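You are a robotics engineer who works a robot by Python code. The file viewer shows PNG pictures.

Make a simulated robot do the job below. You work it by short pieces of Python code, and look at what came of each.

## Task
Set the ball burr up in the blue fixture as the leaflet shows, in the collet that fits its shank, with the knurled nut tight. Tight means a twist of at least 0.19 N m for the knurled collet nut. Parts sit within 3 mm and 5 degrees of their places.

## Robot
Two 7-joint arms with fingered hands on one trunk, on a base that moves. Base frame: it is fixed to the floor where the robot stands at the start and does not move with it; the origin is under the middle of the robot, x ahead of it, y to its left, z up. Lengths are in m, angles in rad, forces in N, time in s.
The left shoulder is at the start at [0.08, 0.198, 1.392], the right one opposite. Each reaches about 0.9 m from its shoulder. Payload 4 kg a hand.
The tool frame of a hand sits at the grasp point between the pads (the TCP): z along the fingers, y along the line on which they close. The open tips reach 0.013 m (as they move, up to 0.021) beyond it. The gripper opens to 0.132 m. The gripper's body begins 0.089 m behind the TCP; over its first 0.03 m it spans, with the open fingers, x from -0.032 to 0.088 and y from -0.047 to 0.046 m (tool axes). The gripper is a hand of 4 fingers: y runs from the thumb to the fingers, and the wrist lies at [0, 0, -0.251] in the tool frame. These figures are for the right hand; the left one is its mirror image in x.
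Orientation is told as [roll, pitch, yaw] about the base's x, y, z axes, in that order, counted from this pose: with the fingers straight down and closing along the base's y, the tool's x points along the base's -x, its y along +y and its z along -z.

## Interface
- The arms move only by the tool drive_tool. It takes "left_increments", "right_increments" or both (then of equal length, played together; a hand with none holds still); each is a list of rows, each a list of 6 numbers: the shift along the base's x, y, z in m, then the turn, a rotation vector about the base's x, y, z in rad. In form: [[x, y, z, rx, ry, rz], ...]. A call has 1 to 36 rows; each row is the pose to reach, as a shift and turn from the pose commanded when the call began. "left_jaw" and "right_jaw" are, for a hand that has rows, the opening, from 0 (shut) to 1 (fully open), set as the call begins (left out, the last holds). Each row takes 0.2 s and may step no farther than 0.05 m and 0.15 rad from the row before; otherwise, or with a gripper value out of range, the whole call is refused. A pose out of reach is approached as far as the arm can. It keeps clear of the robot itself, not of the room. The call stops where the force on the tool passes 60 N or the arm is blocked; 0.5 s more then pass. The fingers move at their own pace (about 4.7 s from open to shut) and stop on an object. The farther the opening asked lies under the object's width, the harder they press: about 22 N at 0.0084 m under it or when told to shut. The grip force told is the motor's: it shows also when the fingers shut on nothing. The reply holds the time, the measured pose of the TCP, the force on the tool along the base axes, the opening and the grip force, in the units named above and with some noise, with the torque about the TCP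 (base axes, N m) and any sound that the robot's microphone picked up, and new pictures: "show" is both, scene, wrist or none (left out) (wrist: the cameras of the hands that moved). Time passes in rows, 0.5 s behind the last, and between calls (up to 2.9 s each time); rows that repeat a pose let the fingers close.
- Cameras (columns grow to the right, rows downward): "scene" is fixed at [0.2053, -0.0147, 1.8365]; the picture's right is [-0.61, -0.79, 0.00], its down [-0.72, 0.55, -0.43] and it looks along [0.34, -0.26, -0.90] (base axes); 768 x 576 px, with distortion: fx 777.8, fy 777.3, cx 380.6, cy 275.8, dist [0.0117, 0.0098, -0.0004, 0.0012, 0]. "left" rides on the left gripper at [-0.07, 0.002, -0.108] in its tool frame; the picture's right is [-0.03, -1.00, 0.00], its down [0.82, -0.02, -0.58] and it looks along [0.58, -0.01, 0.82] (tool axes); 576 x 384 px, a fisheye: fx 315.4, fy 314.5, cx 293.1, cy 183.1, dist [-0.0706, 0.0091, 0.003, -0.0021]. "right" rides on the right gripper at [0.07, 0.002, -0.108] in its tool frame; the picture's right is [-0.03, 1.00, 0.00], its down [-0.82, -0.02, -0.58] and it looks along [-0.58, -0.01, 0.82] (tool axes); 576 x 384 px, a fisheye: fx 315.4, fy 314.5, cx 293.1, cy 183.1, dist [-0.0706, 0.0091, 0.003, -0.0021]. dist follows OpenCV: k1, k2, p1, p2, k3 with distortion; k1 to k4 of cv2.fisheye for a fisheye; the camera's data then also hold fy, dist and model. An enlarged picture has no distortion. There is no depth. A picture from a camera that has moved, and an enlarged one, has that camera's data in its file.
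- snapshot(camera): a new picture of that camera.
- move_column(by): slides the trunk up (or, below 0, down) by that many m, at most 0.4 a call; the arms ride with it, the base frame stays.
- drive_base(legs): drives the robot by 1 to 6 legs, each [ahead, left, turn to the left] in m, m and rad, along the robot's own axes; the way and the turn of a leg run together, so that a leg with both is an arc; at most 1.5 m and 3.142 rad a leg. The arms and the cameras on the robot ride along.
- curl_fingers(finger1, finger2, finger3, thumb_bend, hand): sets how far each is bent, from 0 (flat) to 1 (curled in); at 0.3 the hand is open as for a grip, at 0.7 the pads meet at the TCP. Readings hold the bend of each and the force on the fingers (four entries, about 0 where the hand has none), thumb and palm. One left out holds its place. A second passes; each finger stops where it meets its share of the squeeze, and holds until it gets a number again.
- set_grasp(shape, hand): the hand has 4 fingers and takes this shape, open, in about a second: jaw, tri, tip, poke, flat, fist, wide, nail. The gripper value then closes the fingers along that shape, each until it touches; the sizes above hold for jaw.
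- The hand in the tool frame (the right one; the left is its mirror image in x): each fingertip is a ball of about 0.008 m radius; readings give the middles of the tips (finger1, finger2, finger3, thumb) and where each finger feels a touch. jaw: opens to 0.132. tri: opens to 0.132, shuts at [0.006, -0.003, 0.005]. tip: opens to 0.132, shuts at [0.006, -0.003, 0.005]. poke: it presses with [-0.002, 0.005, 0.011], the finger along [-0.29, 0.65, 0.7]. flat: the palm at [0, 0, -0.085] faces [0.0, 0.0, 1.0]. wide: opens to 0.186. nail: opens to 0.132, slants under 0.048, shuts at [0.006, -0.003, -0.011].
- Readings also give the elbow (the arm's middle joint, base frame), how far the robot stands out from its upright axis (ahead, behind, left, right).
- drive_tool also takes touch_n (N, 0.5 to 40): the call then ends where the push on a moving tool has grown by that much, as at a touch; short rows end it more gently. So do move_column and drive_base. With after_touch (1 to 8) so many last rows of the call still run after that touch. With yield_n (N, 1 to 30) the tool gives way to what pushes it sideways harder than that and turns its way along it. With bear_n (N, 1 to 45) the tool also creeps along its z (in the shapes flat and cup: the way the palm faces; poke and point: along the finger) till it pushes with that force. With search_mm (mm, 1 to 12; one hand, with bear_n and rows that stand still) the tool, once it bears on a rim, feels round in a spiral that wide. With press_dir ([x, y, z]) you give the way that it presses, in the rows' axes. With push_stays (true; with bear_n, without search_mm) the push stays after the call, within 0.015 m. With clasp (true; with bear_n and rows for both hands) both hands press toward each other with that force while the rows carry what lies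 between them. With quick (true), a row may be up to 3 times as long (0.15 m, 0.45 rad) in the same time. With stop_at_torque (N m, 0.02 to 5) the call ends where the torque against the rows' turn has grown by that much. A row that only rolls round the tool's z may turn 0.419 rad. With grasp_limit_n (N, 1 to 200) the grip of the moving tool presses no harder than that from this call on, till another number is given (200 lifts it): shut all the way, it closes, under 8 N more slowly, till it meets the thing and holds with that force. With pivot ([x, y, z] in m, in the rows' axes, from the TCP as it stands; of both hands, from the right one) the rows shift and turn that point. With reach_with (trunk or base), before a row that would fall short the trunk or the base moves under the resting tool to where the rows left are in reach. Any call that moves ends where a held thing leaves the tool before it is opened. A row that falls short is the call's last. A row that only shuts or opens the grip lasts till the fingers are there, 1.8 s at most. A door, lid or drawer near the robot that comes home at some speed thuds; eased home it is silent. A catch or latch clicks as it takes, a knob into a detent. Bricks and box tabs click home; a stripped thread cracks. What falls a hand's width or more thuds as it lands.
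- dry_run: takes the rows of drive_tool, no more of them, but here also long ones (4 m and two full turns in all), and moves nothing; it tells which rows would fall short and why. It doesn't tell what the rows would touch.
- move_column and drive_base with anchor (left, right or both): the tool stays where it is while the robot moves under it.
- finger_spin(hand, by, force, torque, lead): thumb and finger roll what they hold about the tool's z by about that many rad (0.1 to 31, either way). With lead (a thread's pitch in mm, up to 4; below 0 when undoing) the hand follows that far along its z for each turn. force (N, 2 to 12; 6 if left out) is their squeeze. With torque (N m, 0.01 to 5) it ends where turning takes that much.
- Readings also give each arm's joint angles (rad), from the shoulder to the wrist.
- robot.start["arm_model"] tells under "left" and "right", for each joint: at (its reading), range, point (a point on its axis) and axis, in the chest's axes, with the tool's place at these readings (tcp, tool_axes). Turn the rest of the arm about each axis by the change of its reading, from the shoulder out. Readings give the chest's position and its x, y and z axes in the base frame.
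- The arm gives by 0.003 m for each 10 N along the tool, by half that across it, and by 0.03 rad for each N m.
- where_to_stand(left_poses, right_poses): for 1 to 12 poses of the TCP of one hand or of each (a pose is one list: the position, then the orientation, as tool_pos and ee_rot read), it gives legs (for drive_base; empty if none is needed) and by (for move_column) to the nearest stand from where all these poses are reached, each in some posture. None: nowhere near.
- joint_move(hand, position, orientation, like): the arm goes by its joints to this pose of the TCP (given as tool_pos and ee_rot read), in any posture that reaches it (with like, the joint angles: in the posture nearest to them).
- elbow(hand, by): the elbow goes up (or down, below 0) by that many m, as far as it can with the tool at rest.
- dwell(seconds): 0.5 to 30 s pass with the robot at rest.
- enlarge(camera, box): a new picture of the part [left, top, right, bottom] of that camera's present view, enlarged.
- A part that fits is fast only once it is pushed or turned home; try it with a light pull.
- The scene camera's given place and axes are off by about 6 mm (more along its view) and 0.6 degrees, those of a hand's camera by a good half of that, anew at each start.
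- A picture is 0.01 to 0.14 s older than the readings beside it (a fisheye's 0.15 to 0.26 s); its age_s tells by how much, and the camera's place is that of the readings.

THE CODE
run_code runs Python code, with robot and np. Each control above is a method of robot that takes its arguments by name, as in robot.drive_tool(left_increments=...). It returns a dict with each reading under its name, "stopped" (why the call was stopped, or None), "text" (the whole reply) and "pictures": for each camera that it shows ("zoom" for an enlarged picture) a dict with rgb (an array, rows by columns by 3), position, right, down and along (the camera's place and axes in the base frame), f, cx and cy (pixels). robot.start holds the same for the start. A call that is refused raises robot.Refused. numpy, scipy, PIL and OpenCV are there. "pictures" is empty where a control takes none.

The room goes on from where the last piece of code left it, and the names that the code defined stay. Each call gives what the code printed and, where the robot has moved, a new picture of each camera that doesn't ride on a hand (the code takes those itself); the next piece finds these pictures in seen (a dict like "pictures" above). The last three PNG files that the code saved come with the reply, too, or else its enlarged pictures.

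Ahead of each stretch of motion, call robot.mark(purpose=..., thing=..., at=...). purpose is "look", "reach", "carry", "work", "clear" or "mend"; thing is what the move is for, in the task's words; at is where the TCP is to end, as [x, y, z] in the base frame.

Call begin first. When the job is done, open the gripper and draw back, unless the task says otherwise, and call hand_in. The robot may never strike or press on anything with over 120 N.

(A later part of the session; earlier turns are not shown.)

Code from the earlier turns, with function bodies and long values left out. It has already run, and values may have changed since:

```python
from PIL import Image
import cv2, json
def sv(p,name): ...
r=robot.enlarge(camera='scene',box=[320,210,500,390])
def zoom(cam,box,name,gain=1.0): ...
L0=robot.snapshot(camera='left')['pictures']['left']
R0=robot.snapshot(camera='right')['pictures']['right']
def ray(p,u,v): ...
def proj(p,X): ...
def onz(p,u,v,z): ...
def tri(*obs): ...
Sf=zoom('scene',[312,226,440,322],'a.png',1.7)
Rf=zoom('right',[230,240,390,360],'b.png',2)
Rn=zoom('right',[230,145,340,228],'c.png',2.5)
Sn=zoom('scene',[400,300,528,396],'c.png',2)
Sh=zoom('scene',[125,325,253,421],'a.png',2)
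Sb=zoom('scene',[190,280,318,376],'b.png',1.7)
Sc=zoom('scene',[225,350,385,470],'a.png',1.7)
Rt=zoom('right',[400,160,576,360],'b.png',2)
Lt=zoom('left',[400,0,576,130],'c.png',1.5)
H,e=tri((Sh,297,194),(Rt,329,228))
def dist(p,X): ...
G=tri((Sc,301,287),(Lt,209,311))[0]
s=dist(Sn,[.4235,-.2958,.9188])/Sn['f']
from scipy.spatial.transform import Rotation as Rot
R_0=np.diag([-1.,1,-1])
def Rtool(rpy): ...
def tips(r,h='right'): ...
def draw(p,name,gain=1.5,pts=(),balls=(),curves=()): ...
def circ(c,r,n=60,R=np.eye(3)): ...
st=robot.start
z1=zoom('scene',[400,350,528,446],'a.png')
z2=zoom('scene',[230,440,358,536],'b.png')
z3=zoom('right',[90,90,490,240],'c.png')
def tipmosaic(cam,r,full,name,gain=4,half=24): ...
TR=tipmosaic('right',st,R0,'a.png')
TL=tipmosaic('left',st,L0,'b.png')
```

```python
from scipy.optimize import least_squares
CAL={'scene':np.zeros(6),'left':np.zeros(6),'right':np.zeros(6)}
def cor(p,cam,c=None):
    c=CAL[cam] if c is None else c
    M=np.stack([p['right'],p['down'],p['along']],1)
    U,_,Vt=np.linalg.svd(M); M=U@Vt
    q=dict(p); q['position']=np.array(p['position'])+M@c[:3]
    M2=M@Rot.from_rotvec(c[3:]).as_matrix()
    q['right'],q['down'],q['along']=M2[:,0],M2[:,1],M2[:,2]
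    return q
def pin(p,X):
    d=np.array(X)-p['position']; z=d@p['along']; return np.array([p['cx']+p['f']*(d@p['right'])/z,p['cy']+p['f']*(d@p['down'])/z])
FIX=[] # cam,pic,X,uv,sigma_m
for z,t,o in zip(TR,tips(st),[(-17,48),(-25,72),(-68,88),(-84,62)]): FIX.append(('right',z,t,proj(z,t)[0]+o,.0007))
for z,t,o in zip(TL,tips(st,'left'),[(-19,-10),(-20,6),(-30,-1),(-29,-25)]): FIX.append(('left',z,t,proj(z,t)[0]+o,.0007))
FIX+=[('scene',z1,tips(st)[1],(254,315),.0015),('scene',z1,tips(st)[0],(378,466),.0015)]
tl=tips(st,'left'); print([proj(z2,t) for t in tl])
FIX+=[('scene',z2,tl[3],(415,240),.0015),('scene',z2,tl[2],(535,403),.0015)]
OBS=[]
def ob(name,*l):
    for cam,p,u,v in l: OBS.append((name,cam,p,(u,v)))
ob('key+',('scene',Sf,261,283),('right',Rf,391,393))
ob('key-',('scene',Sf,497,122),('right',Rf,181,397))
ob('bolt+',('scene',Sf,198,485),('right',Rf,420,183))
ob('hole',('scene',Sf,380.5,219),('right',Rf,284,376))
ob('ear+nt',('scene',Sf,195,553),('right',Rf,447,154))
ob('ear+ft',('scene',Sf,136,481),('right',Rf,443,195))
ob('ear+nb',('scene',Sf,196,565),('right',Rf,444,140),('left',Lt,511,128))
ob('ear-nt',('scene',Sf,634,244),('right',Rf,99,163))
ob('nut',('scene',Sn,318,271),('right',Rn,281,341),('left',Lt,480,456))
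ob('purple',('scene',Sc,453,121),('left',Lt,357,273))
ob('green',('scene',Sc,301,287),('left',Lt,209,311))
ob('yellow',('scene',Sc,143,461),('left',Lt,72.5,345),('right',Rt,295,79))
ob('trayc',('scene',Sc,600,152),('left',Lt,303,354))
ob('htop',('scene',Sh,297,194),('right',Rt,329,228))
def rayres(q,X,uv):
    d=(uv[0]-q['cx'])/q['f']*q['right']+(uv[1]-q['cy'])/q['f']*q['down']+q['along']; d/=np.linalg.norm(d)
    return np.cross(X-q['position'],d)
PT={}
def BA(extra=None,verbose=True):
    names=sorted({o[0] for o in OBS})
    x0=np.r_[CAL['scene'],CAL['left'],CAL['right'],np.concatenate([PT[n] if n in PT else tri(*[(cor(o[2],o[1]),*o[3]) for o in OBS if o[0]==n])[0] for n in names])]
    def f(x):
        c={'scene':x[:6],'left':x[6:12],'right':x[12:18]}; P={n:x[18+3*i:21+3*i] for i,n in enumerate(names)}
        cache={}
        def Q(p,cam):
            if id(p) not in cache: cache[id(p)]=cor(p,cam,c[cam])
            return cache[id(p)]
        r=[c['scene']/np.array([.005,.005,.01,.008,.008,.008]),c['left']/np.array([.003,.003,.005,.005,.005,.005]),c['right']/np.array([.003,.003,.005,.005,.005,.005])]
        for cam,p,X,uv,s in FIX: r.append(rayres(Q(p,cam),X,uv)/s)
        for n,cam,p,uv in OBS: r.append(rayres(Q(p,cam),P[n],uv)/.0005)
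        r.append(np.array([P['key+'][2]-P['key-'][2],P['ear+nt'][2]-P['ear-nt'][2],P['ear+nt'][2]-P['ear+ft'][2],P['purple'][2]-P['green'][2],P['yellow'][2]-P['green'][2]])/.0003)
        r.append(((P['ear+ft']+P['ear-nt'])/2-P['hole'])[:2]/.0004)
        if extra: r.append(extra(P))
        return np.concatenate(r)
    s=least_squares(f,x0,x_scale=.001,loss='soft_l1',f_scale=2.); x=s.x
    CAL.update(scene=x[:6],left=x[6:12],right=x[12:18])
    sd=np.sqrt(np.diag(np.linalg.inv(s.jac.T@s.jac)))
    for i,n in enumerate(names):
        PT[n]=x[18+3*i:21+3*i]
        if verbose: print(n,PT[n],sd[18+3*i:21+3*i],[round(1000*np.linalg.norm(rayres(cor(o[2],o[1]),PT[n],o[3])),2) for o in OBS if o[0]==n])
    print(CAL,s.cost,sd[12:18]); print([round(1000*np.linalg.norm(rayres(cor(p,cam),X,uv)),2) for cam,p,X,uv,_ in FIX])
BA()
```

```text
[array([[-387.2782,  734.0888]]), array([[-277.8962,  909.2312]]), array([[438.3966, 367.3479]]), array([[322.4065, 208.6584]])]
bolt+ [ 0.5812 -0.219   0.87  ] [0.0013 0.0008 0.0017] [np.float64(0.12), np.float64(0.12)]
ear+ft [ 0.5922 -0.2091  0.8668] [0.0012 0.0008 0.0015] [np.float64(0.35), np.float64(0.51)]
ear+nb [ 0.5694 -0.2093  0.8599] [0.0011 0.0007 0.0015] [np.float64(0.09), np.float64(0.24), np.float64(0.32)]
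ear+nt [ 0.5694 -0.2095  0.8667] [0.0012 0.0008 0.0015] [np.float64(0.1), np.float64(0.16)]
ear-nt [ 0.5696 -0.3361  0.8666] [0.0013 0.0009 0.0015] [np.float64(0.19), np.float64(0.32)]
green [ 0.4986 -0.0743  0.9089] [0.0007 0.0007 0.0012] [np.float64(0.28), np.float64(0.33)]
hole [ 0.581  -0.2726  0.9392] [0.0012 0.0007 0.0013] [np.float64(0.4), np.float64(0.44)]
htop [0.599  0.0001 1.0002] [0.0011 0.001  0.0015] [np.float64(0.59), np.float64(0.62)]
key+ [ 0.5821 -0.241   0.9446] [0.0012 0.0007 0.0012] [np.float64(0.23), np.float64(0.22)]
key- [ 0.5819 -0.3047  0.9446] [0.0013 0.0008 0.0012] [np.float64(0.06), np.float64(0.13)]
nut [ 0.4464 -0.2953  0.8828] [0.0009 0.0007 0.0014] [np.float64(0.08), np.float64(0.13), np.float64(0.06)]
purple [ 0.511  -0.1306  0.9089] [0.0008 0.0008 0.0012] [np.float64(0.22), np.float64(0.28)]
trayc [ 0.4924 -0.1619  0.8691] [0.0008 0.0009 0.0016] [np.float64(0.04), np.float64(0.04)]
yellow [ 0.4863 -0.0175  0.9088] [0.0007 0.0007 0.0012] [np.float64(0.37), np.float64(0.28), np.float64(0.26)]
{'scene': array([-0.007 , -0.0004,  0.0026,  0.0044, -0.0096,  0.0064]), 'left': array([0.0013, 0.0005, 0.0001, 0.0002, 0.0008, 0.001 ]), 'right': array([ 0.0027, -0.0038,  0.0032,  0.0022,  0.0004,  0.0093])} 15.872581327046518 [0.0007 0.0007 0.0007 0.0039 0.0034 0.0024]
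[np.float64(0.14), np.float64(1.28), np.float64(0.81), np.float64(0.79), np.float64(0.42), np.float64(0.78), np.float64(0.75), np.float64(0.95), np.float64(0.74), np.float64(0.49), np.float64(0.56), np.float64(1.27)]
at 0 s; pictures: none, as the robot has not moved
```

```python
q=cor(Sh,'scene')
def fitc(q,pts,z):
    P=np.array([onz(q,u,v,z) for u,v in pts])[:,:2]
    s=least_squares(lambda x:np.linalg.norm(P-x[:2],axis=1)-x[2],np.r_[P.mean(0),.02]); return s.x,np.abs(s.fun).max()
print('bore',fitc(q,[(211,200),(381,187),(300,114),(290,274),(240,135),(355,250)],1.0))
fl=[(194,290),(200,335),(240,394),(300,418),(345,422),(430,394),(480,345),(510,250),(490,180),(440,136),(380,122)]
for z in (.945,.95,.955,.96): print(z,fitc(q,fl,z))
zf=.952
a,b,c,d=[onz(q,*p,zf) for p in [(340,393),(422,365),(347,422),(430,394)]]
print(a,b,c,d,np.linalg.norm(a-b),np.degrees(np.arctan2(*(b-a)[1::-1])),np.degrees(np.arctan2(*(d-c)[1::-1])))
cc=fitc(q,fl,zf)[0]; m=(c+d)/2; print('slot dir',np.degrees(np.arctan2(m[1]-cc[1],m[0]-cc[0])))
for z in (.93,.935,.94): print(z,[onz(q,*p,z) for p in [(389,65),(626,266),(372,538),(130,321)]],np.mean([onz(q,*p,z) for p in [(389,65),(626,266),(372,538),(130,321)]],0))
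print('block foot',onz(q,689,372,.869))
qb=cor(Sb,'scene'); print('foot',onz(qb,604,322,.869),[onz(qb,590,278,z) for z in (.895,.9,.905)])
print('hole',[onz(qb,365,296,z) for z in (.895,.9,.905)]); print('ball',[onz(qb,320,194,z) for z in (.94,.945,.95,.955,.96)])
S0=cor(st['pictures']['scene'],'scene')
print('leaflet bottom',onz(S0,188,316,.86),onz(S0,383,122,.86),'top-left',[onz(S0,39,148,z) for z in (1.0,1.05,1.1)],onz(S0,96,240,.86))
print('table corners',onz(S0,612,278,.86),onz(S0,352,17,.86))
print(robot.dry_run(right_increments=[[.02,0,.07,0,0,0],[.241,.287,.08,0,0,0],[.241,.287,0,0,0,0]])['text'])
```

```text
bore (array([ 0.5998, -0.0002,  0.0163]), np.float64(0.0005532498209757791))
0.945 (array([ 0.6046, -0.0001,  0.0318]), np.float64(0.0005003103668552583))
0.95 (array([ 0.6024, -0.0002,  0.0316]), np.float64(0.0004974974695319823))
0.955 (array([ 0.6002, -0.0002,  0.0315]), np.float64(0.0004946845721606405))
0.96 (array([ 0.598 , -0.0003,  0.0313]), np.float64(0.0004918716747955992))
[0.5809 0.015  0.952 ] [ 0.576  -0.0009  0.952 ] [0.575  0.0169 0.952 ] [0.5699 0.001  0.952 ] 0.01657797548550925 -107.44210372868126 -107.72939894634332
slot dir 162.52898997149939
0.93 [array([ 0.645 , -0.0293,  0.93  ]), array([ 0.5776, -0.0447,  0.93  ]), array([0.5605, 0.0261, 0.93  ]), array([0.6294, 0.0416, 0.93  ])] [ 0.6031 -0.0016  0.93  ]
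0.935 [array([ 0.6426, -0.0292,  0.935 ]), array([ 0.5756, -0.0445,  0.935 ]), array([0.5586, 0.0259, 0.935 ]), array([0.6271, 0.0413, 0.935 ])] [ 0.6009 -0.0016  0.935 ]
0.94 [array([ 0.6402, -0.0291,  0.94  ]), array([ 0.5735, -0.0443,  0.94  ]), array([0.5566, 0.0257, 0.94  ]), array([0.6247, 0.041 , 0.94  ])] [ 0.5988 -0.0017  0.94  ]
block foot [ 0.5737 -0.0448  0.869 ]
foot [ 0.5945 -0.1389  0.869 ] [array([ 0.5945, -0.1389,  0.895 ]), array([ 0.5924, -0.1382,  0.9   ]), array([ 0.5904, -0.1375,  0.905 ])]
hole [array([ 0.6209, -0.0978,  0.895 ]), array([ 0.6187, -0.0973,  0.9   ]), array([ 0.6165, -0.0968,  0.905 ])]
ball [array([ 0.6262, -0.0987,  0.94  ]), array([ 0.6239, -0.0982,  0.945 ]), array([ 0.6216, -0.0977,  0.95  ]), array([ 0.6193, -0.0972,  0.955 ]), array([ 0.617 , -0.0967,  0.96  ])]
leaflet bottom [ 0.7051 -0.044   0.86  ] [ 0.7995 -0.4514  0.86  ] top-left [array([ 0.9567, -0.0094,  1.    ]), array([ 0.912 , -0.0094,  1.05  ]), array([ 0.8673, -0.0095,  1.1   ])] [ 0.8871 -0.0013  0.86  ]
table corners [ 0.3942 -0.5393  0.86  ] [ 1.0007 -0.541   0.86  ]
right hand would fall short: row 1, 2 (row 1: the arm would meet the robot's body; short by 0.058 m and 0.0 rad; another posture of the arm reaches the last pose; with reach_with the robot looks for a place from which the rows are in reach)
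right fingertips at the last pose, as now bent (base frame): [[0.58, 0.074, 0.982], [0.616, 0.074, 0.982], [0.616, -0.074, 0.982], [0.58, -0.074, 0.982]]
at 0 s; pictures: scene
```

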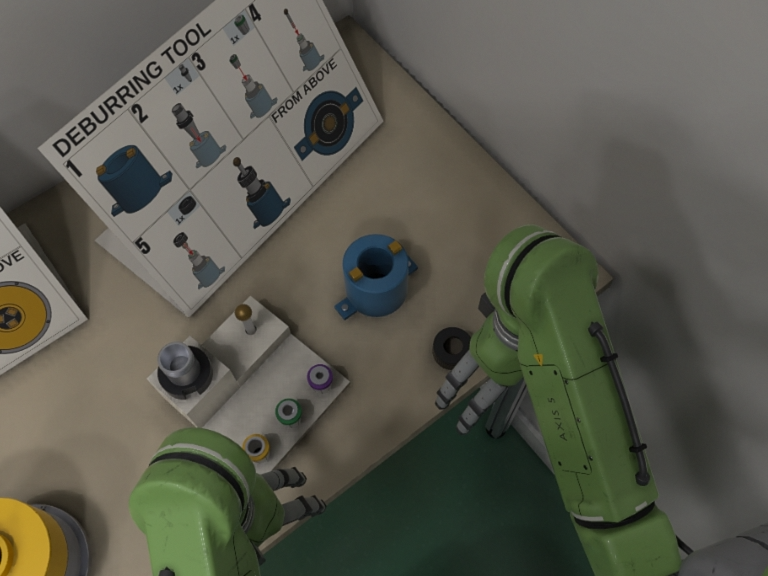

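```python
from scipy.interpolate import PchipInterpolator
print('yellow thing',[onz(S0,40,510,z) for z in (.93,.96,1.0)],onz(S0,88,560,.87))
CMD={'right':[np.array([.358,-.2867,.9862]),Rot.identity()],'left':[np.array(st['left_tool_pos']),Rot.identity()]}
def Y(deg): return Rot.from_euler('z',deg,degrees=True)
def plan(h,wps,Rend=None,n=None,v=.03,w=.10,rs=(0,1)):
    p0,R0_=CMD[h]; P=np.vstack([p0]+[np.array(x,float) for x in wps])
    L=np.r_[0,np.cumsum(np.maximum(np.linalg.norm(np.diff(P,axis=0),axis=1),1e-6))]
    rv=np.zeros(3) if Rend is None else (Rend*R0_.inv()).as_rotvec()
    if n is None: n=int(min(36,max(2,np.ceil(1.3*L[-1]/v),np.ceil(1.3*np.linalg.norm(rv)/w/(rs[1]-rs[0])))))
    t=np.arange(1,n+1)/n; s=.45*t+.55*(.5-.5*np.cos(np.pi*t))
    X=PchipInterpolator(L/L[-1],P,axis=0)(s)
    sr=np.clip((s-rs[0])/(rs[1]-rs[0]),0,1)
    return np.hstack([X-p0,sr[:,None]*rv])
Rl=Y(117)*Rot.from_euler('y',28,degrees=True)
print('left tool z',Rl.apply([0,0,-1]),'cam',Rl.apply(L0['along']))
pl=np.array([.37,.19,1.03])
Lp=dict(L0); 
for k in ('right','down','along'): Lp[k]=Rl.apply(L0[k])
Lp['position']=pl+Rl.apply([.07,.002,.108]); print(Lp['position'],proj(Lp,[[.581,-.273,.94],[.581,-.273,1.08],[.6,0,1.0],[.617,-.097,.96],[.5,-.074,.9],[.446,-.295,.88]]))
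rl=plan('left',[pl],Rl,n=20); rr=plan('right',[[.45,-.2,1.04],[.575,-.035,1.06]],Y(72.6),n=20)
print(robot.dry_run(left_increments=rl.tolist(),right_increments=rr.tolist())['text'])
def row(h,p,R): return np.r_[np.array(p)-CMD[h][0],(R*CMD[h][1].inv()).as_rotvec()]
more=[row('right',p,R) for p,R in [([.6,0,1.03],Y(72.6)),([.6,0,.983],Y(72.6)),([.6,0,1.085],Y(72.6)),([.581,-.273,1.085],Y(0)),([.581,-.273,.985],Y(0)),([.5,-.074,1.0],Y(0)),([.5,-.074,.905],Y(0)),([.617,-.097,.96],Y(0)),([.581,-.273,1.11],Y(0)),([.446,-.295,.88],Y(0))]]
print(robot.dry_run(left_increments=rl.tolist()+[rl[-1].tolist()]*len(more),right_increments=np.vstack([rr,more]).tolist())['text'])
```

```text
yellow thing [array([0.5674, 0.2151, 0.93  ]), array([0.5556, 0.2077, 0.96  ]), array([0.5398, 0.1977, 1.    ])] [0.5048 0.2112 0.87  ]
left tool z [ 0.2131 -0.4183 -0.8829] cam [ 0.4182 -0.7898 -0.4486]
[0.3171 0.2893 1.0925] [[277.3411 253.0769]
 [275.7603 320.8034]
 [380.3671 254.419 ]
 [345.0694 244.8179]
 [287.1369 190.2698]
 [212.8291 216.3418]]
every row is in reach
left fingertips at the last pose, as now bent (base frame): [[0.297, 0.17, 1.017], [0.311, 0.141, 1.034], [0.443, 0.208, 1.034], [0.429, 0.237, 1.017]]
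right fingertips at the last pose, as now bent (base frame): [[0.498, -0.03, 1.056], [0.509, 0.004, 1.056], [0.65, -0.04, 1.056], [0.639, -0.075, 1.056]]
every row is in reach
left fingertips at the last pose, as now bent (base frame): [[0.297, 0.17, 1.017], [0.311, 0.141, 1.034], [0.443, 0.208, 1.034], [0.429, 0.237, 1.017]]
right fingertips at the last pose, as now bent (base frame): [[0.427, -0.221, 0.876], [0.463, -0.221, 0.876], [0.463, -0.369, 0.876], [0.427, -0.369, 0.876]]
at 0 s; pictures: scene
```

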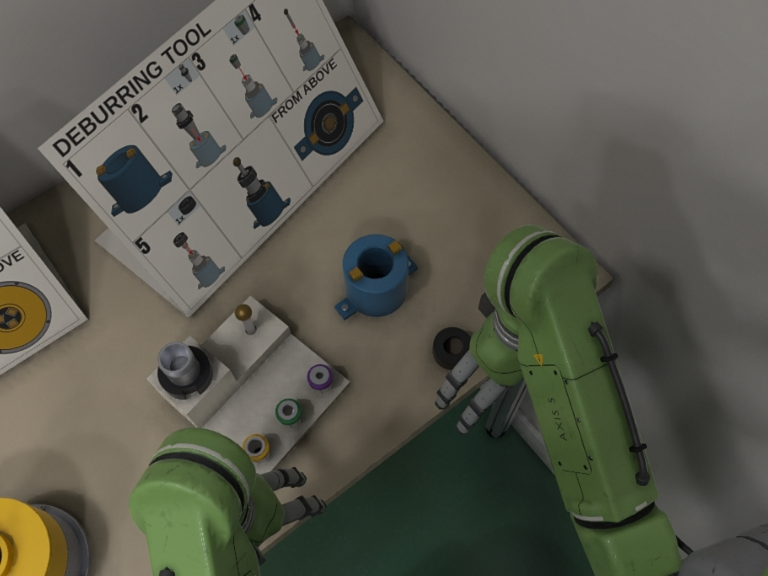

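```python
LOG=[]
def rep(r,h='right'):
    LOG.append(r)
    print('t',r['time'],'stopped',r['stopped'])
    for k in ('tool_pos','ee_rot','force','ft_torque','width','finger_force','finger forces','fingertips'): print(' ',k,r.get(h+'_'+k))
    for l in r['text'].split('\n'):
        k=l.split(':')[0]
        if k not in st and not k.startswith('left_'): print('  >',l)
def go(wps,Rend=None,jaw=None,n=None,v=.03,w=.1,rs=(0,1),hold=0,**kw):
    rows=plan('right',wps,Rend,n,v,w,rs)
    if hold: rows=np.vstack([rows]+[rows[-1]]*hold)
    if jaw is not None: kw['right_jaw']=jaw
    r=robot.drive_tool(right_increments=rows.tolist(),**kw)
    if r['stopped'] or any(k in kw for k in('bear_n','yield_n')):
        CMD['right']=[np.array(r['right_tool_pos']),Rot.from_euler('xyz',r['right_ee_rot']) if (Rend is not None or 'yield_n' in kw) else CMD['right'][1]]
    else: CMD['right']=[np.array(wps[-1],float),Rend if Rend is not None else CMD['right'][1]]
    rep(r); print('  cmd',CMD['right'][0]); return r
Rl=Y(117)*Rot.from_euler('y',30,degrees=True); pl=np.array([.37,.19,1.035])
pr=np.array([.5995,0,1.045])
rl=plan('left',[pl],Rl,n=20); rr=plan('right',[[.46,-.185,1.035],[.55,-.06,1.055],pr],Y(72.6),n=20)
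d=robot.dry_run(left_increments=rl.tolist(),right_increments=rr.tolist())['text']; print(d)
assert d.startswith('every')
robot.mark(purpose='reach',thing='tool holder',at=[.5995,0,.983])
r=robot.drive_tool(left_increments=rl.tolist(),right_increments=rr.tolist(),right_jaw=.52)
CMD['right']=[pr,Y(72.6)];CMD['left']=[pl,Rl]
print(r['text'])
R1=robot.snapshot(camera='right')['pictures']['right'];L1=robot.snapshot(camera='left')['pictures']['left']
def gam(a,g=.65): return (255*(a/255.)**g).astype(np.uint8)
Image.fromarray(gam(np.hstack([R1['rgb'],L1['rgb']]))).save('a.png')
```

```text
left hand would fall short: row 13, 14, 15, 16, 17, 18, 19, 20 (row 13: the arm would meet the robot's body; short by 0.005 m and 0.07 rad; another posture of the arm reaches the last pose; with reach_with the robot looks for a place from which the rows are in reach)
left fingertips at the last pose, as now bent (base frame): [[0.297, 0.169, 1.022], [0.311, 0.141, 1.04], [0.443, 0.209, 1.04], [0.429, 0.236, 1.022]]
right fingertips at the last pose, as now bent (base frame): [[0.522, 0.005, 1.041], [0.533, 0.039, 1.041], [0.674, -0.005, 1.041], [0.664, -0.04, 1.041]]
Traceback (most recent call last):
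  File "code13", line 22, in <module>
    assert d.startswith('every')
           ~~~~~~~~~~~~^^^^^^^^^
AssertionError
at 0 s; pictures: scene
```

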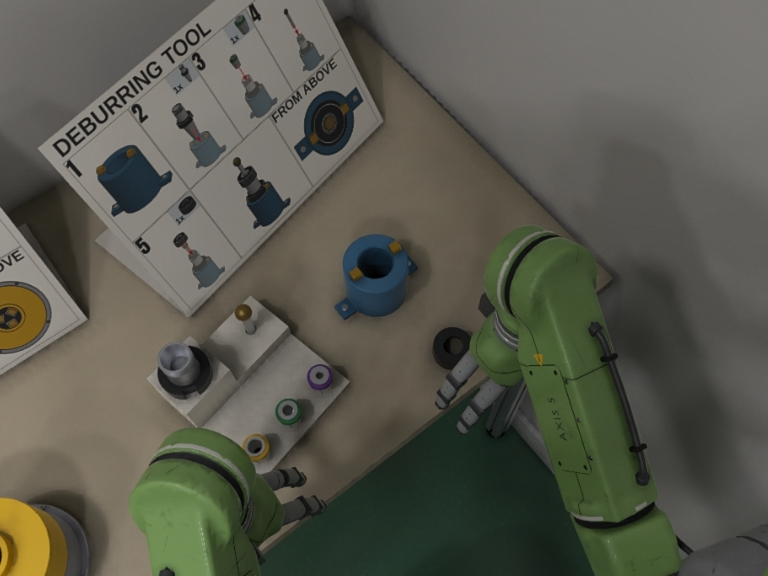

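```python
for p_,t_ in [([.37,.19,1.03],28),([.385,.19,1.03],28),([.39,.19,1.035],30),([.40,.19,1.03],28),([.385,.19,1.025],28)]:
    rl=plan('left',[p_],Y(117)*Rot.from_euler('y',t_,degrees=True),n=20)
    print(p_,t_,robot.dry_run(left_increments=rl.tolist(),right_increments=rr.tolist())['text'].split('\n')[0])
```

```text
[0.37, 0.19, 1.03] 28 every row is in reach
[0.385, 0.19, 1.03] 28 every row is in reach
[0.39, 0.19, 1.035] 30 every row is in reach
[0.4, 0.19, 1.03] 28 every row is in reach
[0.385, 0.19, 1.025] 28 every row is in reach
at 0 s; pictures: scene
```

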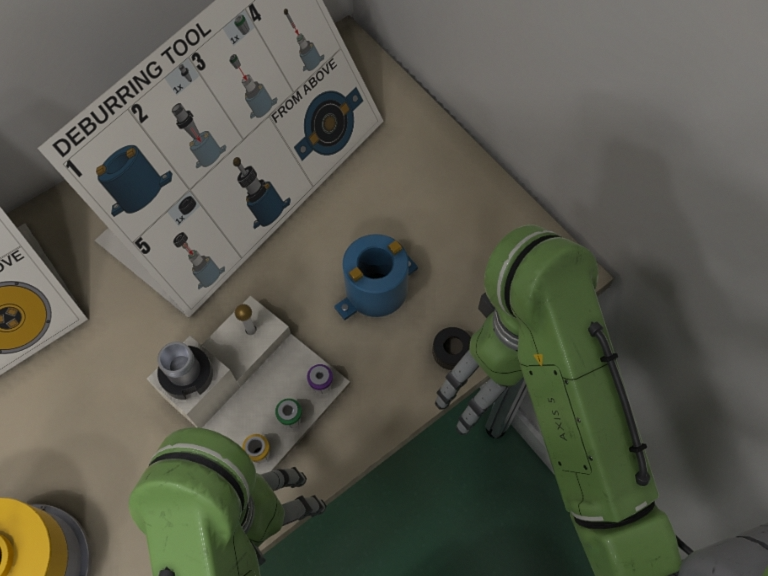

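```python
Rl=Y(117)*Rot.from_euler('y',28,degrees=True); pl=np.array([.385,.19,1.03])
rl=plan('left',[pl],Rl,n=20)
robot.mark(purpose='reach',thing='tool holder',at=[.5995,0,.983])
r=robot.drive_tool(left_increments=rl.tolist(),right_increments=rr.tolist(),right_jaw=.52)
CMD['right']=[pr,Y(72.6)];CMD['left']=[pl,Rl]; LOG.append(r)
print(r['text'])
def gam(a,g=.65): return (255*(a/255.)**g).astype(np.uint8)
def both(name='a.png'):
    R1=robot.snapshot(camera='right')['pictures']['right'];L1=robot.snapshot(camera='left')['pictures']['left']
    Image.fromarray(gam(np.hstack([R1['rgb'],L1['rgb']]))).save(name); return R1,L1
R1,L1=both()
```

```text
time: 5.3
left_tool_pos: [0.3843, 0.1914, 1.0304]
left_ee_rot: [0.0, 0.49, 2.04]
left_force: [0.1, -1.3, 0.4]
left_ft_torque: [-0.02, 0.0, 0.0]
left_width: 0.1318
left_finger_force: 0.0
left_shape: jaw
left_bend: [0.3, 0.3, 0.3, 0.3]
left_finger forces: [0.0, 0.0, 0.0, 0.0, 0.1, 0.0]
left_fingertips: [[-0.0182, 0.0741, 0.0053], [0.0174, 0.0737, 0.0055], [0.0176, -0.0745, 0.0057], [-0.0179, -0.0738, 0.0048]]
left_joint angles: [0.377, -0.564, 0.881, 1.869, 2.391, 2.876, -0.916]
left_elbow: [0.0766, 0.1974, 1.1075]
right_tool_pos: [0.5977, -0.0009, 1.0452]
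right_ee_rot: [0.0, 0.0, 1.266]
right_force: [0.6, -0.5, -0.2]
right_ft_torque: [0.05, -0.02, -0.03]
right_width: 0.068
right_finger_force: 0.0
right_shape: jaw
right_bend: [0.49, 0.49, 0.49, 0.49]
right_finger forces: [0.0, 0.0, 0.0, 0.0, 0.1, 0.0]
right_fingertips: [[0.0183, 0.0425, 0.005], [-0.0182, 0.0425, 0.0048], [-0.0186, -0.0419, 0.0051], [0.0184, -0.0424, 0.0053]]
right_joint angles: [-0.363, 0.513, 0.717, 0.691, 2.176, 2.478, -0.298]
right_elbow: [0.3173, -0.1056, 1.2275]
left joints allow a turn about the tool's z of: [0.524, -3.84]
right joints allow a turn about the tool's z of: [3.491, -2.967]
trunk travel left (down, up): [-0.802, 0.038]
robot x, y, heading: [0.0033, 0.0018, 0.003]
stands out: [0.674, 0.275, 0.354, 0.284]
chest position: [0.003, 0.0013, 1.3951]
chest axes: [[1.0, 0.0, -0.002], [0.0, 1.0, -0.0007], [0.002, 0.0007, 1.0]]
at 5 s; pictures: scene, a.png
```

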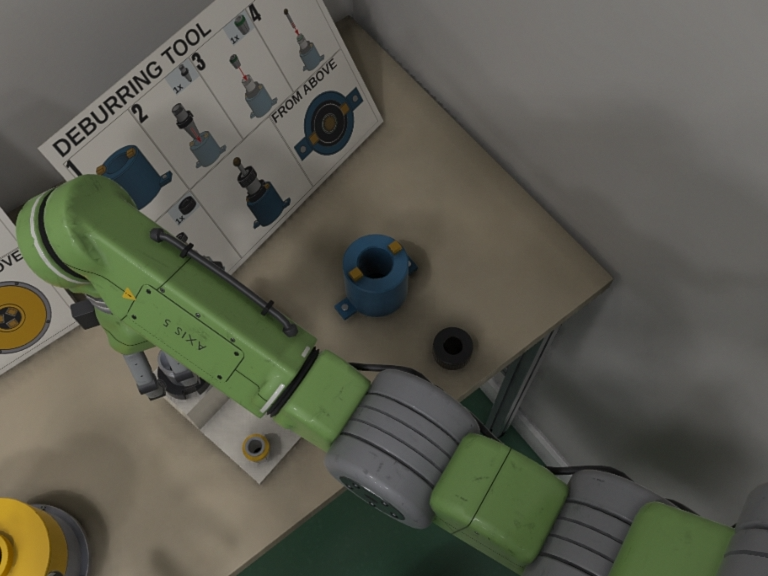

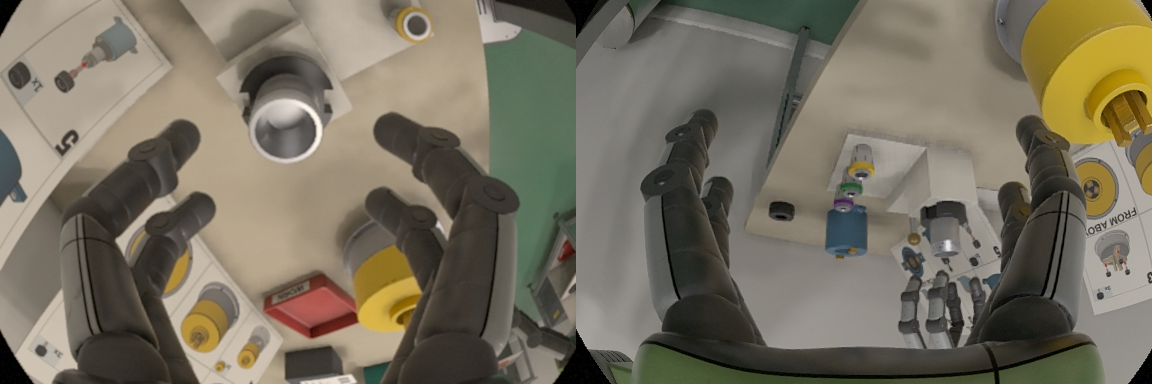

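```python
def zat(cam,X,half,name=None,g=.7,flip=False):
    full=robot.snapshot(camera=cam)['pictures'][cam]
    u=proj(cor(full,cam),X)[0]; H,W=full['rgb'].shape[:2]
    hx=half*(4/3 if cam=='scene' else 1)
    box=[int(max(0,u[0]-hx)),int(max(0,u[1]-half)),int(min(W,u[0]+hx)),int(min(H,u[1]+half))]
    z=robot.enlarge(camera=cam,box=box)['pictures']['zoom']
    if name: Image.fromarray(gam(z['rgb'],g)).save(name)
    return z
for i in range(4):
    r=robot.snapshot(camera='right'); print(r.get('time'),r.get('right_tool_pos'),r['pictures']['right']['position'],r['pictures']['right']['along'])
print(r['text'])
Rh=zat('right',[.5995,0,.975],75,'a.png'); Lh=zat('left',[.605,-.03,.96],55,'b.png'); Lf=zat('left',[.52,-.12,.90],58,'c.png')
print(Rh['f'],Lh['f'],Lf['f'],Lh['position'],Lf['position'],Rh['position'])
```

```text
None None [ 0.5758 -0.0663  1.1532] [ 0.1875  0.5478 -0.8153]
None None [ 0.5758 -0.0663  1.1532] [ 0.1875  0.5478 -0.8153]
None None [ 0.5758 -0.0663  1.1532] [ 0.1875  0.5478 -0.8153]
None None [ 0.5758 -0.0663  1.1532] [ 0.1875  0.5478 -0.8153]
taken
1069.0 1468.4 1495.6 [0.3321 0.2911 1.0928] [0.3321 0.2911 1.0928] [ 0.5758 -0.0663  1.1532]
at 5 s; pictures: a.png, b.png, c.png
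```

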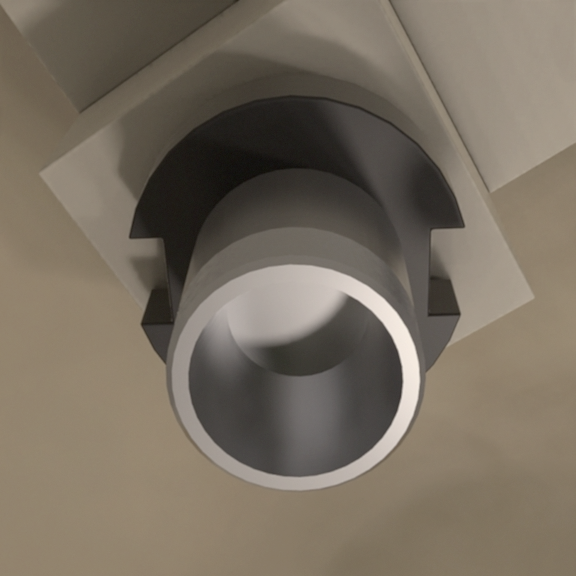

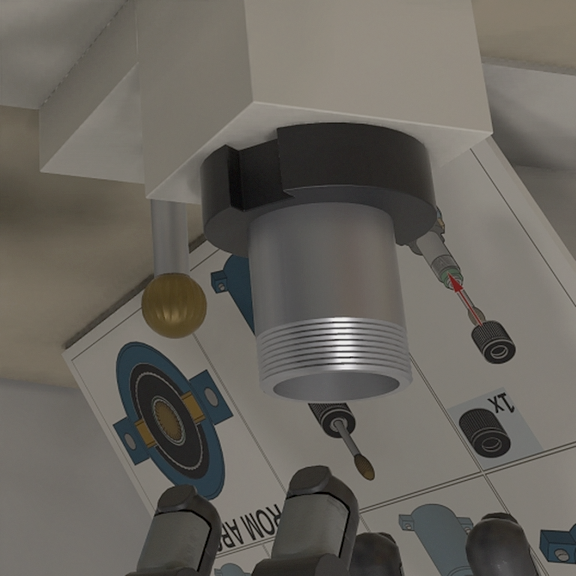

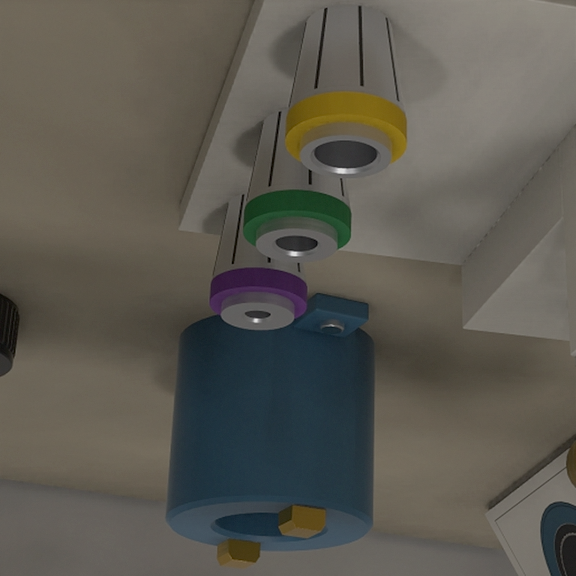

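```python
ob('htop',('right',Rh,295.5,371),('left',Lh,336,385))
ob('blkA',('scene',Sh,389,65),('right',Rh,39,174))
ob('blkB',('scene',Sh,626,266),('left',Lh,146,198))
ob('blkC',('scene',Sh,372,538),('right',Rh,535,297),('left',Lh,253,102))
ob('blkD',('scene',Sh,130,321),('left',Lh,493,133))
ob('slotA',('scene',Sh,430,394),('right',Rh,464,227),('left',Lh,232,206))
ob('slotB',('scene',Sh,347,422),('right',Rh,460,314),('left',Lh,283,192))
ob('ball',('scene',Sb,320,194),('left',Lh,174,305))
ob('bblk',('scene',Sb,590,278),('left',Lh,41,171),('left',Lf,464,328))
ob('yellow',('left',Lf,346,154));ob('green',('left',Lf,297,244));ob('purple',('left',Lf,257.5,315.5))
ob('trayc',('left',Lf,179,231));ob('key+',('left',Lf,301,532));ob('key-',('left',Lf,238,564));ob('hole',('left',Lf,269.5,525.5))
VO={}
def vkey(p,cam): return (cam,)+tuple(np.round(p['position'],4))
def corv(p,cam):
    q=cor(p,cam); q['position']=q['position']+VO.get(vkey(p,cam),np.zeros(3)); return q
def BA(extra=None,show=None):
    names=sorted({o[0] for o in OBS}); views=sorted({vkey(o[2],o[1]) for o in OBS if o[1]!='scene'})
    x0=np.r_[CAL['scene'],CAL['left'],CAL['right'],np.concatenate([PT[n] if n in PT else tri(*[(cor(o[2],o[1]),*o[3]) for o in OBS if o[0]==n])[0] for n in names]),np.concatenate([VO.get(v,np.zeros(3)) for v in views])]
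    k=18+3*len(names)
    def f(x):
        c={'scene':x[:6],'left':x[6:12],'right':x[12:18]}; P={n:x[18+3*i:21+3*i] for i,n in enumerate(names)}
        V={v:x[k+3*i:k+3*i+3] for i,v in enumerate(views)}
        cache={}
        def Q(p,cam):
            if id(p) not in cache: cache[id(p)]=(cor(p,cam,c[cam]),V.get(vkey(p,cam),np.zeros(3)))
            return cache[id(p)]
        r=[c['scene']/np.array([.005,.005,.01,.008,.008,.008]),c['left']/np.array([.003,.003,.005,.005,.005,.005]),c['right']/np.array([.003,.003,.005,.005,.005,.005]),x[k:]/.0005]
        for cam,p,X,uv,s in FIX: r.append(rayres(Q(p,cam)[0],X,uv)/s)
        for n,cam,p,uv in OBS:
            q,o=Q(p,cam); r.append(rayres(q,P[n]-o,uv)/.0004)
        r.append(np.array([P['key+'][2]-P['key-'][2],P['ear+nt'][2]-P['ear-nt'][2],P['ear+nt'][2]-P['ear+ft'][2],P['purple'][2]-P['green'][2],P['yellow'][2]-P['green'][2],P['blkA'][2]-P['blkC'][2],P['blkB'][2]-P['blkD'][2],P['blkA'][2]-P['blkB'][2]])/.0003)
        r.append(((P['ear+ft']+P['ear-nt'])/2-P['hole'])[:2]/.0004)
        r.append(((P['key+']+P['key-'])/2-P['hole'])[:2]/.0004)
        if extra: r.append(extra(P))
        return np.concatenate(r)
    s=least_squares(f,x0,x_scale=.001,loss='soft_l1',f_scale=2.,max_nfev=12); x=s.x
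    CAL.update(scene=x[:6],left=x[6:12],right=x[12:18])
    sd=np.sqrt(np.diag(np.linalg.inv(s.jac.T@s.jac)))
    for i,v in enumerate(views): VO[v]=x[k+3*i:k+3*i+3]
    for i,n in enumerate(names):
        PT[n]=x[18+3*i:21+3*i]
        if show is None or n in show: print(n,PT[n],sd[18+3*i:21+3*i],[float(round(1000*np.linalg.norm(rayres(corv(o[2],o[1]),PT[n],o[3])),2)) for o in OBS if o[0]==n])
    print(CAL,s.cost,sd[12:18]); print([float(round(1000*np.linalg.norm(rayres(cor(p,cam),X,uv)),2)) for cam,p,X,uv,_ in FIX]); print(list(VO.values()))
BA()
q=corv(Rh,'right'); zf=PT['slotA'][2]
a,b,c,d=[onz(q,*p,zf) for p in [(464,227),(130,238),(460,314),(142,323)]]
print(np.degrees(np.arctan2(*(a-b)[1::-1])),np.degrees(np.arctan2(*(c-d)[1::-1])),(a+b+c+d)/4, 'keys',np.degrees(np.arctan2(*(PT['key+']-PT['key-'])[1::-1])),np.degrees(np.arctan2(*(PT['ear+nt']-PT['ear-nt'])[1::-1])))
```

```text
ball [ 0.6219 -0.0979  0.9496] [0.0008 0.0007 0.0009] [0.18, 0.18]
bblk [ 0.5959 -0.1393  0.8923] [0.0008 0.0007 0.0009] [0.07, 0.12, 0.07]
blkA [ 0.6417 -0.0292  0.9382] [0.0007 0.0006 0.0008] [0.26, 0.24]
blkB [ 0.5743 -0.0444  0.9382] [0.0006 0.0006 0.0008] [0.21, 0.27]
blkC [0.5577 0.0263 0.9383] [0.0005 0.0006 0.0008] [0.46, 0.38, 0.2]
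blkD [0.6259 0.0412 0.9382] [0.0007 0.0007 0.0008] [0.1, 0.1]
bolt+ [ 0.5819 -0.2193  0.8692] [0.001  0.0007 0.0012] [0.13, 0.13]
ear+ft [ 0.5929 -0.2094  0.866 ] [0.0009 0.0007 0.001 ] [0.36, 0.46]
ear+nb [ 0.5702 -0.2096  0.859 ] [0.0008 0.0006 0.001 ] [0.03, 0.21, 0.24]
ear+nt [ 0.5701 -0.2098  0.8659] [0.0009 0.0006 0.001 ] [0.1, 0.16]
ear-nt [ 0.5704 -0.3366  0.8658] [0.001  0.0008 0.001 ] [0.18, 0.2]
green [ 0.4991 -0.0743  0.9076] [0.0005 0.0005 0.0007] [0.23, 0.39, 0.17]
hole [ 0.5819 -0.2731  0.9372] [0.0009 0.0007 0.001 ] [0.11, 1.35, 0.87]
htop [ 0.5994 -0.0002  0.9994] [0.0006 0.0006 0.0008] [0.58, 0.82, 0.76, 0.35]
key+ [ 0.5817 -0.2413  0.9454] [0.0008 0.0006 0.0009] [0.3, 0.68, 0.56]
key- [ 0.5818 -0.3048  0.9453] [0.001  0.0007 0.0009] [0.1, 0.82, 0.54]
nut [ 0.4468 -0.2957  0.882 ] [0.0007 0.0007 0.001 ] [0.18, 0.16, 0.09]
purple [ 0.5115 -0.1308  0.9077] [0.0006 0.0006 0.0007] [0.24, 0.4, 0.12]
slotA [0.5684 0.0014 0.9564] [0.0005 0.0005 0.0008] [0.31, 0.2, 0.34]
slotB [0.5732 0.017  0.9568] [0.0005 0.0006 0.0008] [0.07, 0.11, 0.1]
trayc [ 0.493  -0.162   0.8682] [0.0006 0.0007 0.0009] [0.12, 0.18, 0.29]
yellow [ 0.4866 -0.0174  0.9076] [0.0005 0.0005 0.0007] [0.22, 0.33, 0.39, 0.28]
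{'scene': array([-0.0048,  0.0016,  0.0015,  0.0067, -0.0118,  0.0075]), 'left': array([0.001 , 0.0008, 0.0004, 0.0032, 0.0014, 0.0001]), 'right': array([ 0.0029, -0.0035,  0.0032,  0.004 , -0.0013,  0.0079])} 36.51784779077001 [0.0006 0.0006 0.0006 0.0029 0.0024 0.0018]
[0.13, 1.28, 0.96, 0.61, 0.33, 0.77, 0.94, 1.13, 0.4, 0.63, 0.77, 1.57]
[array([-0.    , -0.0002,  0.0001]), array([-0.0001,  0.0002, -0.0002]), array([ 0.0002, -0.0002,  0.0002]), array([ 0.0002,  0.0002, -0.    ])]
162.3579285580292 162.1454255970172 [0.5995 0.0001 0.9564] keys 90.12613017319545 90.14677873022714
at 5 s; pictures: none, as the robot has not moved
```

```python
CMD['right'][0]=np.array([.598,-.0006,1.0452])
r=go([[.5995,0,.983]],jaw=.38,n=6)
r=go([[.5995,0,.983]],jaw=0,n=1)
print(r['text'])
R2,L2=both(); z=zat('left',[.5995,0,.975],50,'b.png')
```

```text
t 6.9 stopped None
  tool_pos [0.5993, 0.0007, 0.9842]
  ee_rot [0.0, 0.001, 1.264]
  force [0.4, -0.1, 0.1]
  ft_torque [-0.01, 0.0, 0.0]
  width 0.0501
  finger_force 0.1
  finger forces [0.0, 0.0, 0.0, 0.0, 0.0, 0.1]
  fingertips [[0.0182, 0.0335, 0.0052], [-0.0175, 0.0326, 0.0051], [-0.0184, -0.0322, 0.0046], [0.0174, -0.0326, 0.0041]]
  > right joints allow a turn about the tool's z of: [3.142, -2.967]
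  cmd [0.5995 0.     0.983 ]
t 9.6 stopped None
  tool_pos [0.5987, 0.0007, 0.9836]
  ee_rot [0.002, 0.001, 1.266]
  force [-0.9, 0.5, -0.4]
  ft_torque [-0.01, 0.02, 0.03]
  width 0.0192
  finger_force 15.2
  finger forces [15.9, 13.6, 15.0, 0.0, 11.7, 0.0]
  fingertips [[0.0184, 0.0153, 0.0048], [-0.0181, 0.0144, 0.0041], [-0.0178, -0.0153, 0.0053], [0.0189, -0.0158, 0.0038]]
  > right_mean force: [-0.12, 0.16, 0.01]
  > right_touch: [[0.0158, 0.0129, 0.0052], [-0.0154, 0.0107, 0.0052], [-0.0159, -0.0115, 0.0045], [0.0156, -0.0123, 0.0041]]
  > right joints allow a turn about the tool's z of: [3.142, -2.967]
  cmd [0.5995 0.     0.983 ]
time: 9.6
left_tool_pos: [0.3848, 0.1918, 1.03]
left_ee_rot: [0.002, 0.49, 2.04]
left_force: [-0.2, 0.7, 0.0]
left_mean force: [-0.18, 0.03, 0.02]
left_ft_torque: [-0.01, 0.01, 0.01]
left_width: 0.1318
left_finger_force: 0.1
left_shape: jaw
left_bend: [0.3, 0.3, 0.3, 0.3]
left_finger forces: [0.0, 0.1, 0.0, 0.0, 0.1, 0.0]
left_fingertips: [[-0.0182, 0.0741, 0.0053], [0.0174, 0.0737, 0.0055], [0.0176, -0.0745, 0.0057], [-0.0179, -0.0738, 0.0048]]
left_joint angles: [0.377, -0.565, 0.883, 1.869, 2.391, 2.876, -0.916]
left_elbow: [0.0766, 0.1974, 1.1075]
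right_tool_pos: [0.5987, 0.0007, 0.9836]
right_ee_rot: [0.002, 0.001, 1.266]
right_force: [-0.9, 0.5, -0.4]
right_mean force: [-0.12, 0.16, 0.01]
right_ft_torque: [-0.01, 0.02, 0.03]
right_width: 0.0192
right_finger_force: 15.2
right_shape: jaw
right_bend: [0.66, 0.67, 0.66, 0.64]
right_finger forces: [15.9, 13.6, 15.0, 0.0, 11.7, 0.0]
right_fingertips: [[0.0184, 0.0153, 0.0048], [-0.0181, 0.0144, 0.0041], [-0.0178, -0.0153, 0.0053], [0.0189, -0.0158, 0.0038]]
right_touch: [[0.0158, 0.0129, 0.0052], [-0.0154, 0.0107, 0.0052], [-0.0159, -0.0115, 0.0045], [0.0156, -0.0123, 0.0041]]
right_joint angles: [-0.363, 0.522, 0.534, 0.75, 2.321, 2.274, -0.154]
right_elbow: [0.3118, -0.1085, 1.1981]
right joints allow a turn about the tool's z of: [3.142, -2.967]
trunk travel left (down, up): [-0.806, 0.034]
robot x, y, heading: [0.0033, 0.0018, 0.003]
stands out: [0.662, 0.275, 0.354, 0.284]
chest position: [0.0041, 0.0013, 1.3975]
chest axes: [[1.0, 0.0001, -0.0027], [-0.0001, 1.0, -0.001], [0.0027, 0.001, 1.0]]
at 10 s; pictures: scene, a.png, b.png
```

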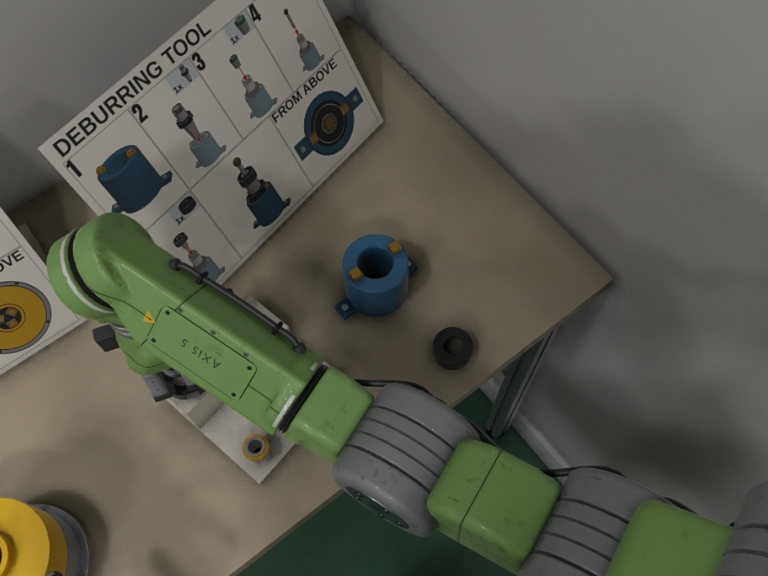

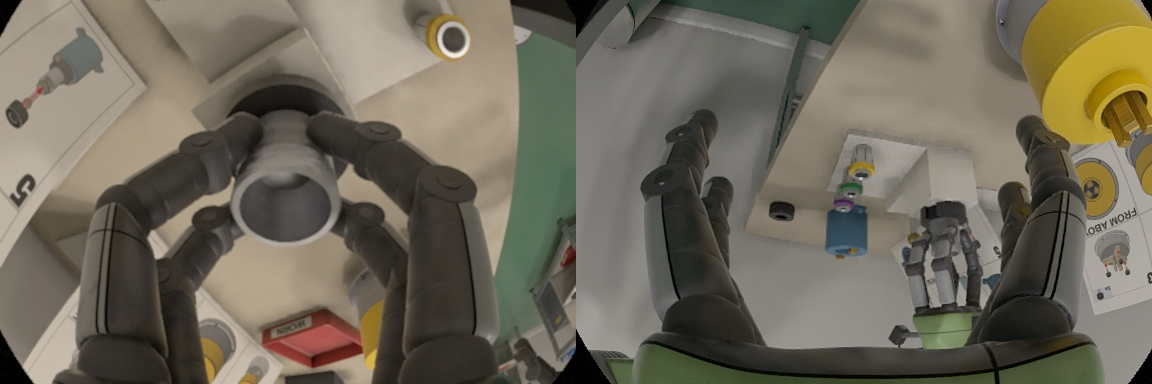

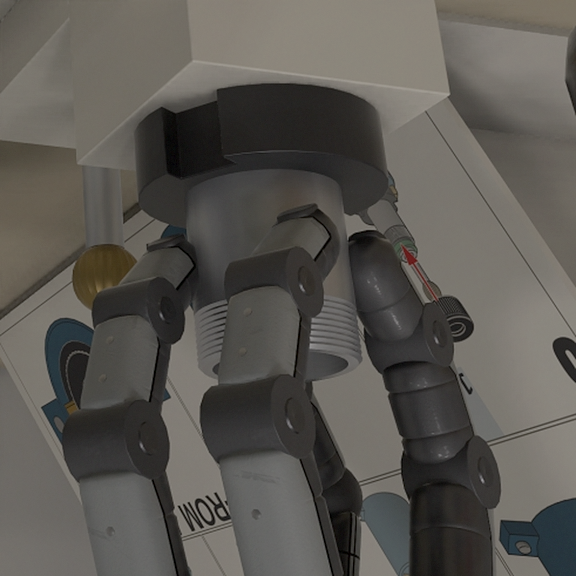

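```python
robot.mark(purpose='carry',thing='tool holder',at=[.5818,-.273,.985])
r=go([[.5995,0,1.093]],n=9)
R3,L3=both(); Lz=zat('left',[.5995,0,1.01],70,'b.png')
```

```text
t 12.0 stopped None
  tool_pos [0.6003, 0.0009, 1.0936]
  ee_rot [0.002, 0.0, 1.266]
  force [0.1, -0.2, -9.3]
  ft_torque [0.05, -0.01, 0.01]
  width 0.0182
  finger_force 22.1
  finger forces [21.1, 19.3, 21.8, 0.1, 20.4, 0.0]
  fingertips [[0.0184, 0.0153, 0.0048], [-0.0181, 0.0144, 0.0041], [-0.0185, -0.0154, 0.005], [0.0189, -0.0158, 0.0038]]
  > right_touch: [[0.0149, 0.0122, 0.006], [-0.0147, 0.0109, 0.0059], [-0.015, -0.0118, 0.0071], [0.016, -0.0118, 0.0041]]
  > right joints allow a turn about the tool's z of: [3.491, -2.793]
  cmd [0.5995 0.     1.093 ]
at 12 s; pictures: scene, a.png, b.png
```

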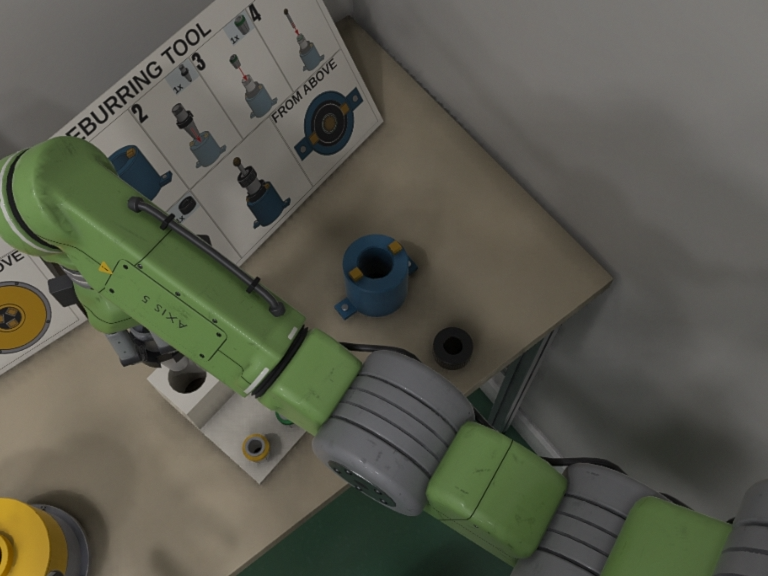

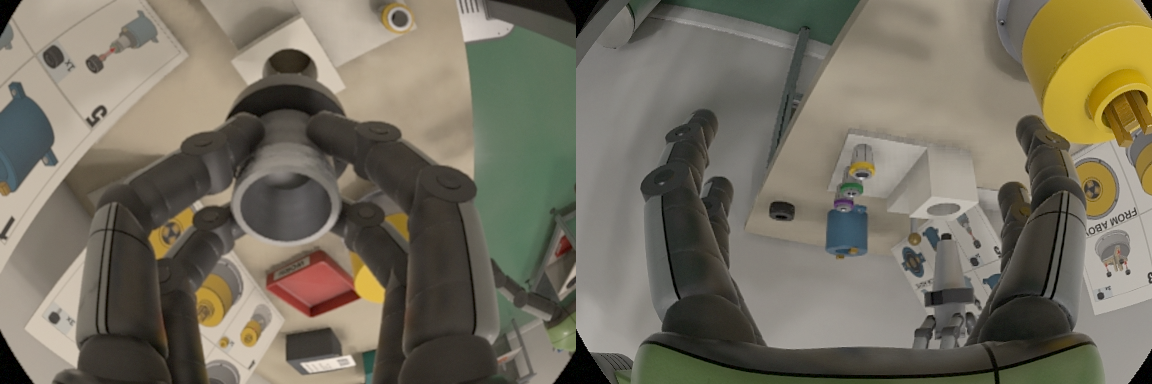

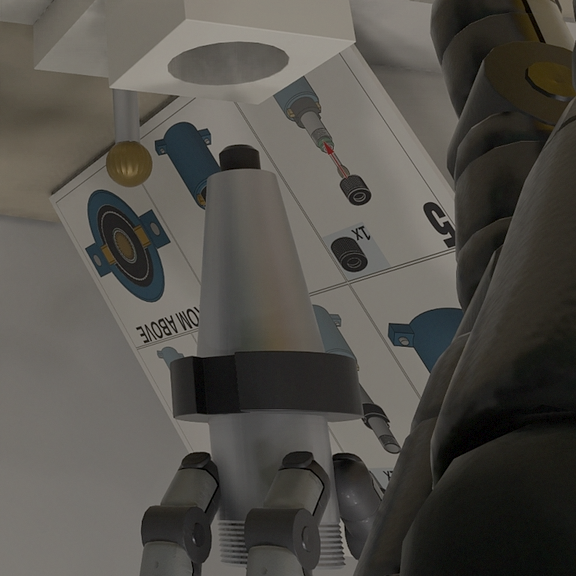

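```python
F=np.array([.5818,-.2733])
r=go([[.590,-.15,1.095],[.5825,-.262,1.088],[*F,1.068]],Y(0.4),n=16)
R4,L4=both(); Lz=zat('left',[*F,.99],48,'b.png'); Sz=zat('scene',[*F,.98],55,'c.png')
q=cor(Lz,'left'); draw(q,'b.png',2,curves=[circ([.5818,-.2731,.938],.042),np.array([[.5818,-.2731,.9],[.5818,-.2731,1.1]])])
```

```text
t 16.5 stopped None
  tool_pos [0.5825, -0.273, 1.0683]
  ee_rot [0.0, -0.001, 0.01]
  force [-0.3, -0.4, -9.8]
  ft_torque [0.03, 0.01, -0.05]
  width 0.0185
  finger_force 22.1
  finger forces [21.7, 19.7, 22.3, 0.0, 20.4, 0.0]
  fingertips [[0.0184, 0.0153, 0.0048], [-0.0181, 0.0144, 0.0041], [-0.0185, -0.0154, 0.005], [0.0189, -0.0158, 0.0038]]
  > right_touch: [[0.0159, 0.0126, 0.0062], [-0.0153, 0.0107, 0.0059], [-0.0153, -0.0121, 0.0074], [0.0153, -0.0115, 0.0041]]
  > right joints allow a turn about the tool's z of: [2.793, -3.491]
  cmd [ 0.5818 -0.2733  1.068 ]
at 16 s; pictures: scene, a.png, c.png, b.png
```

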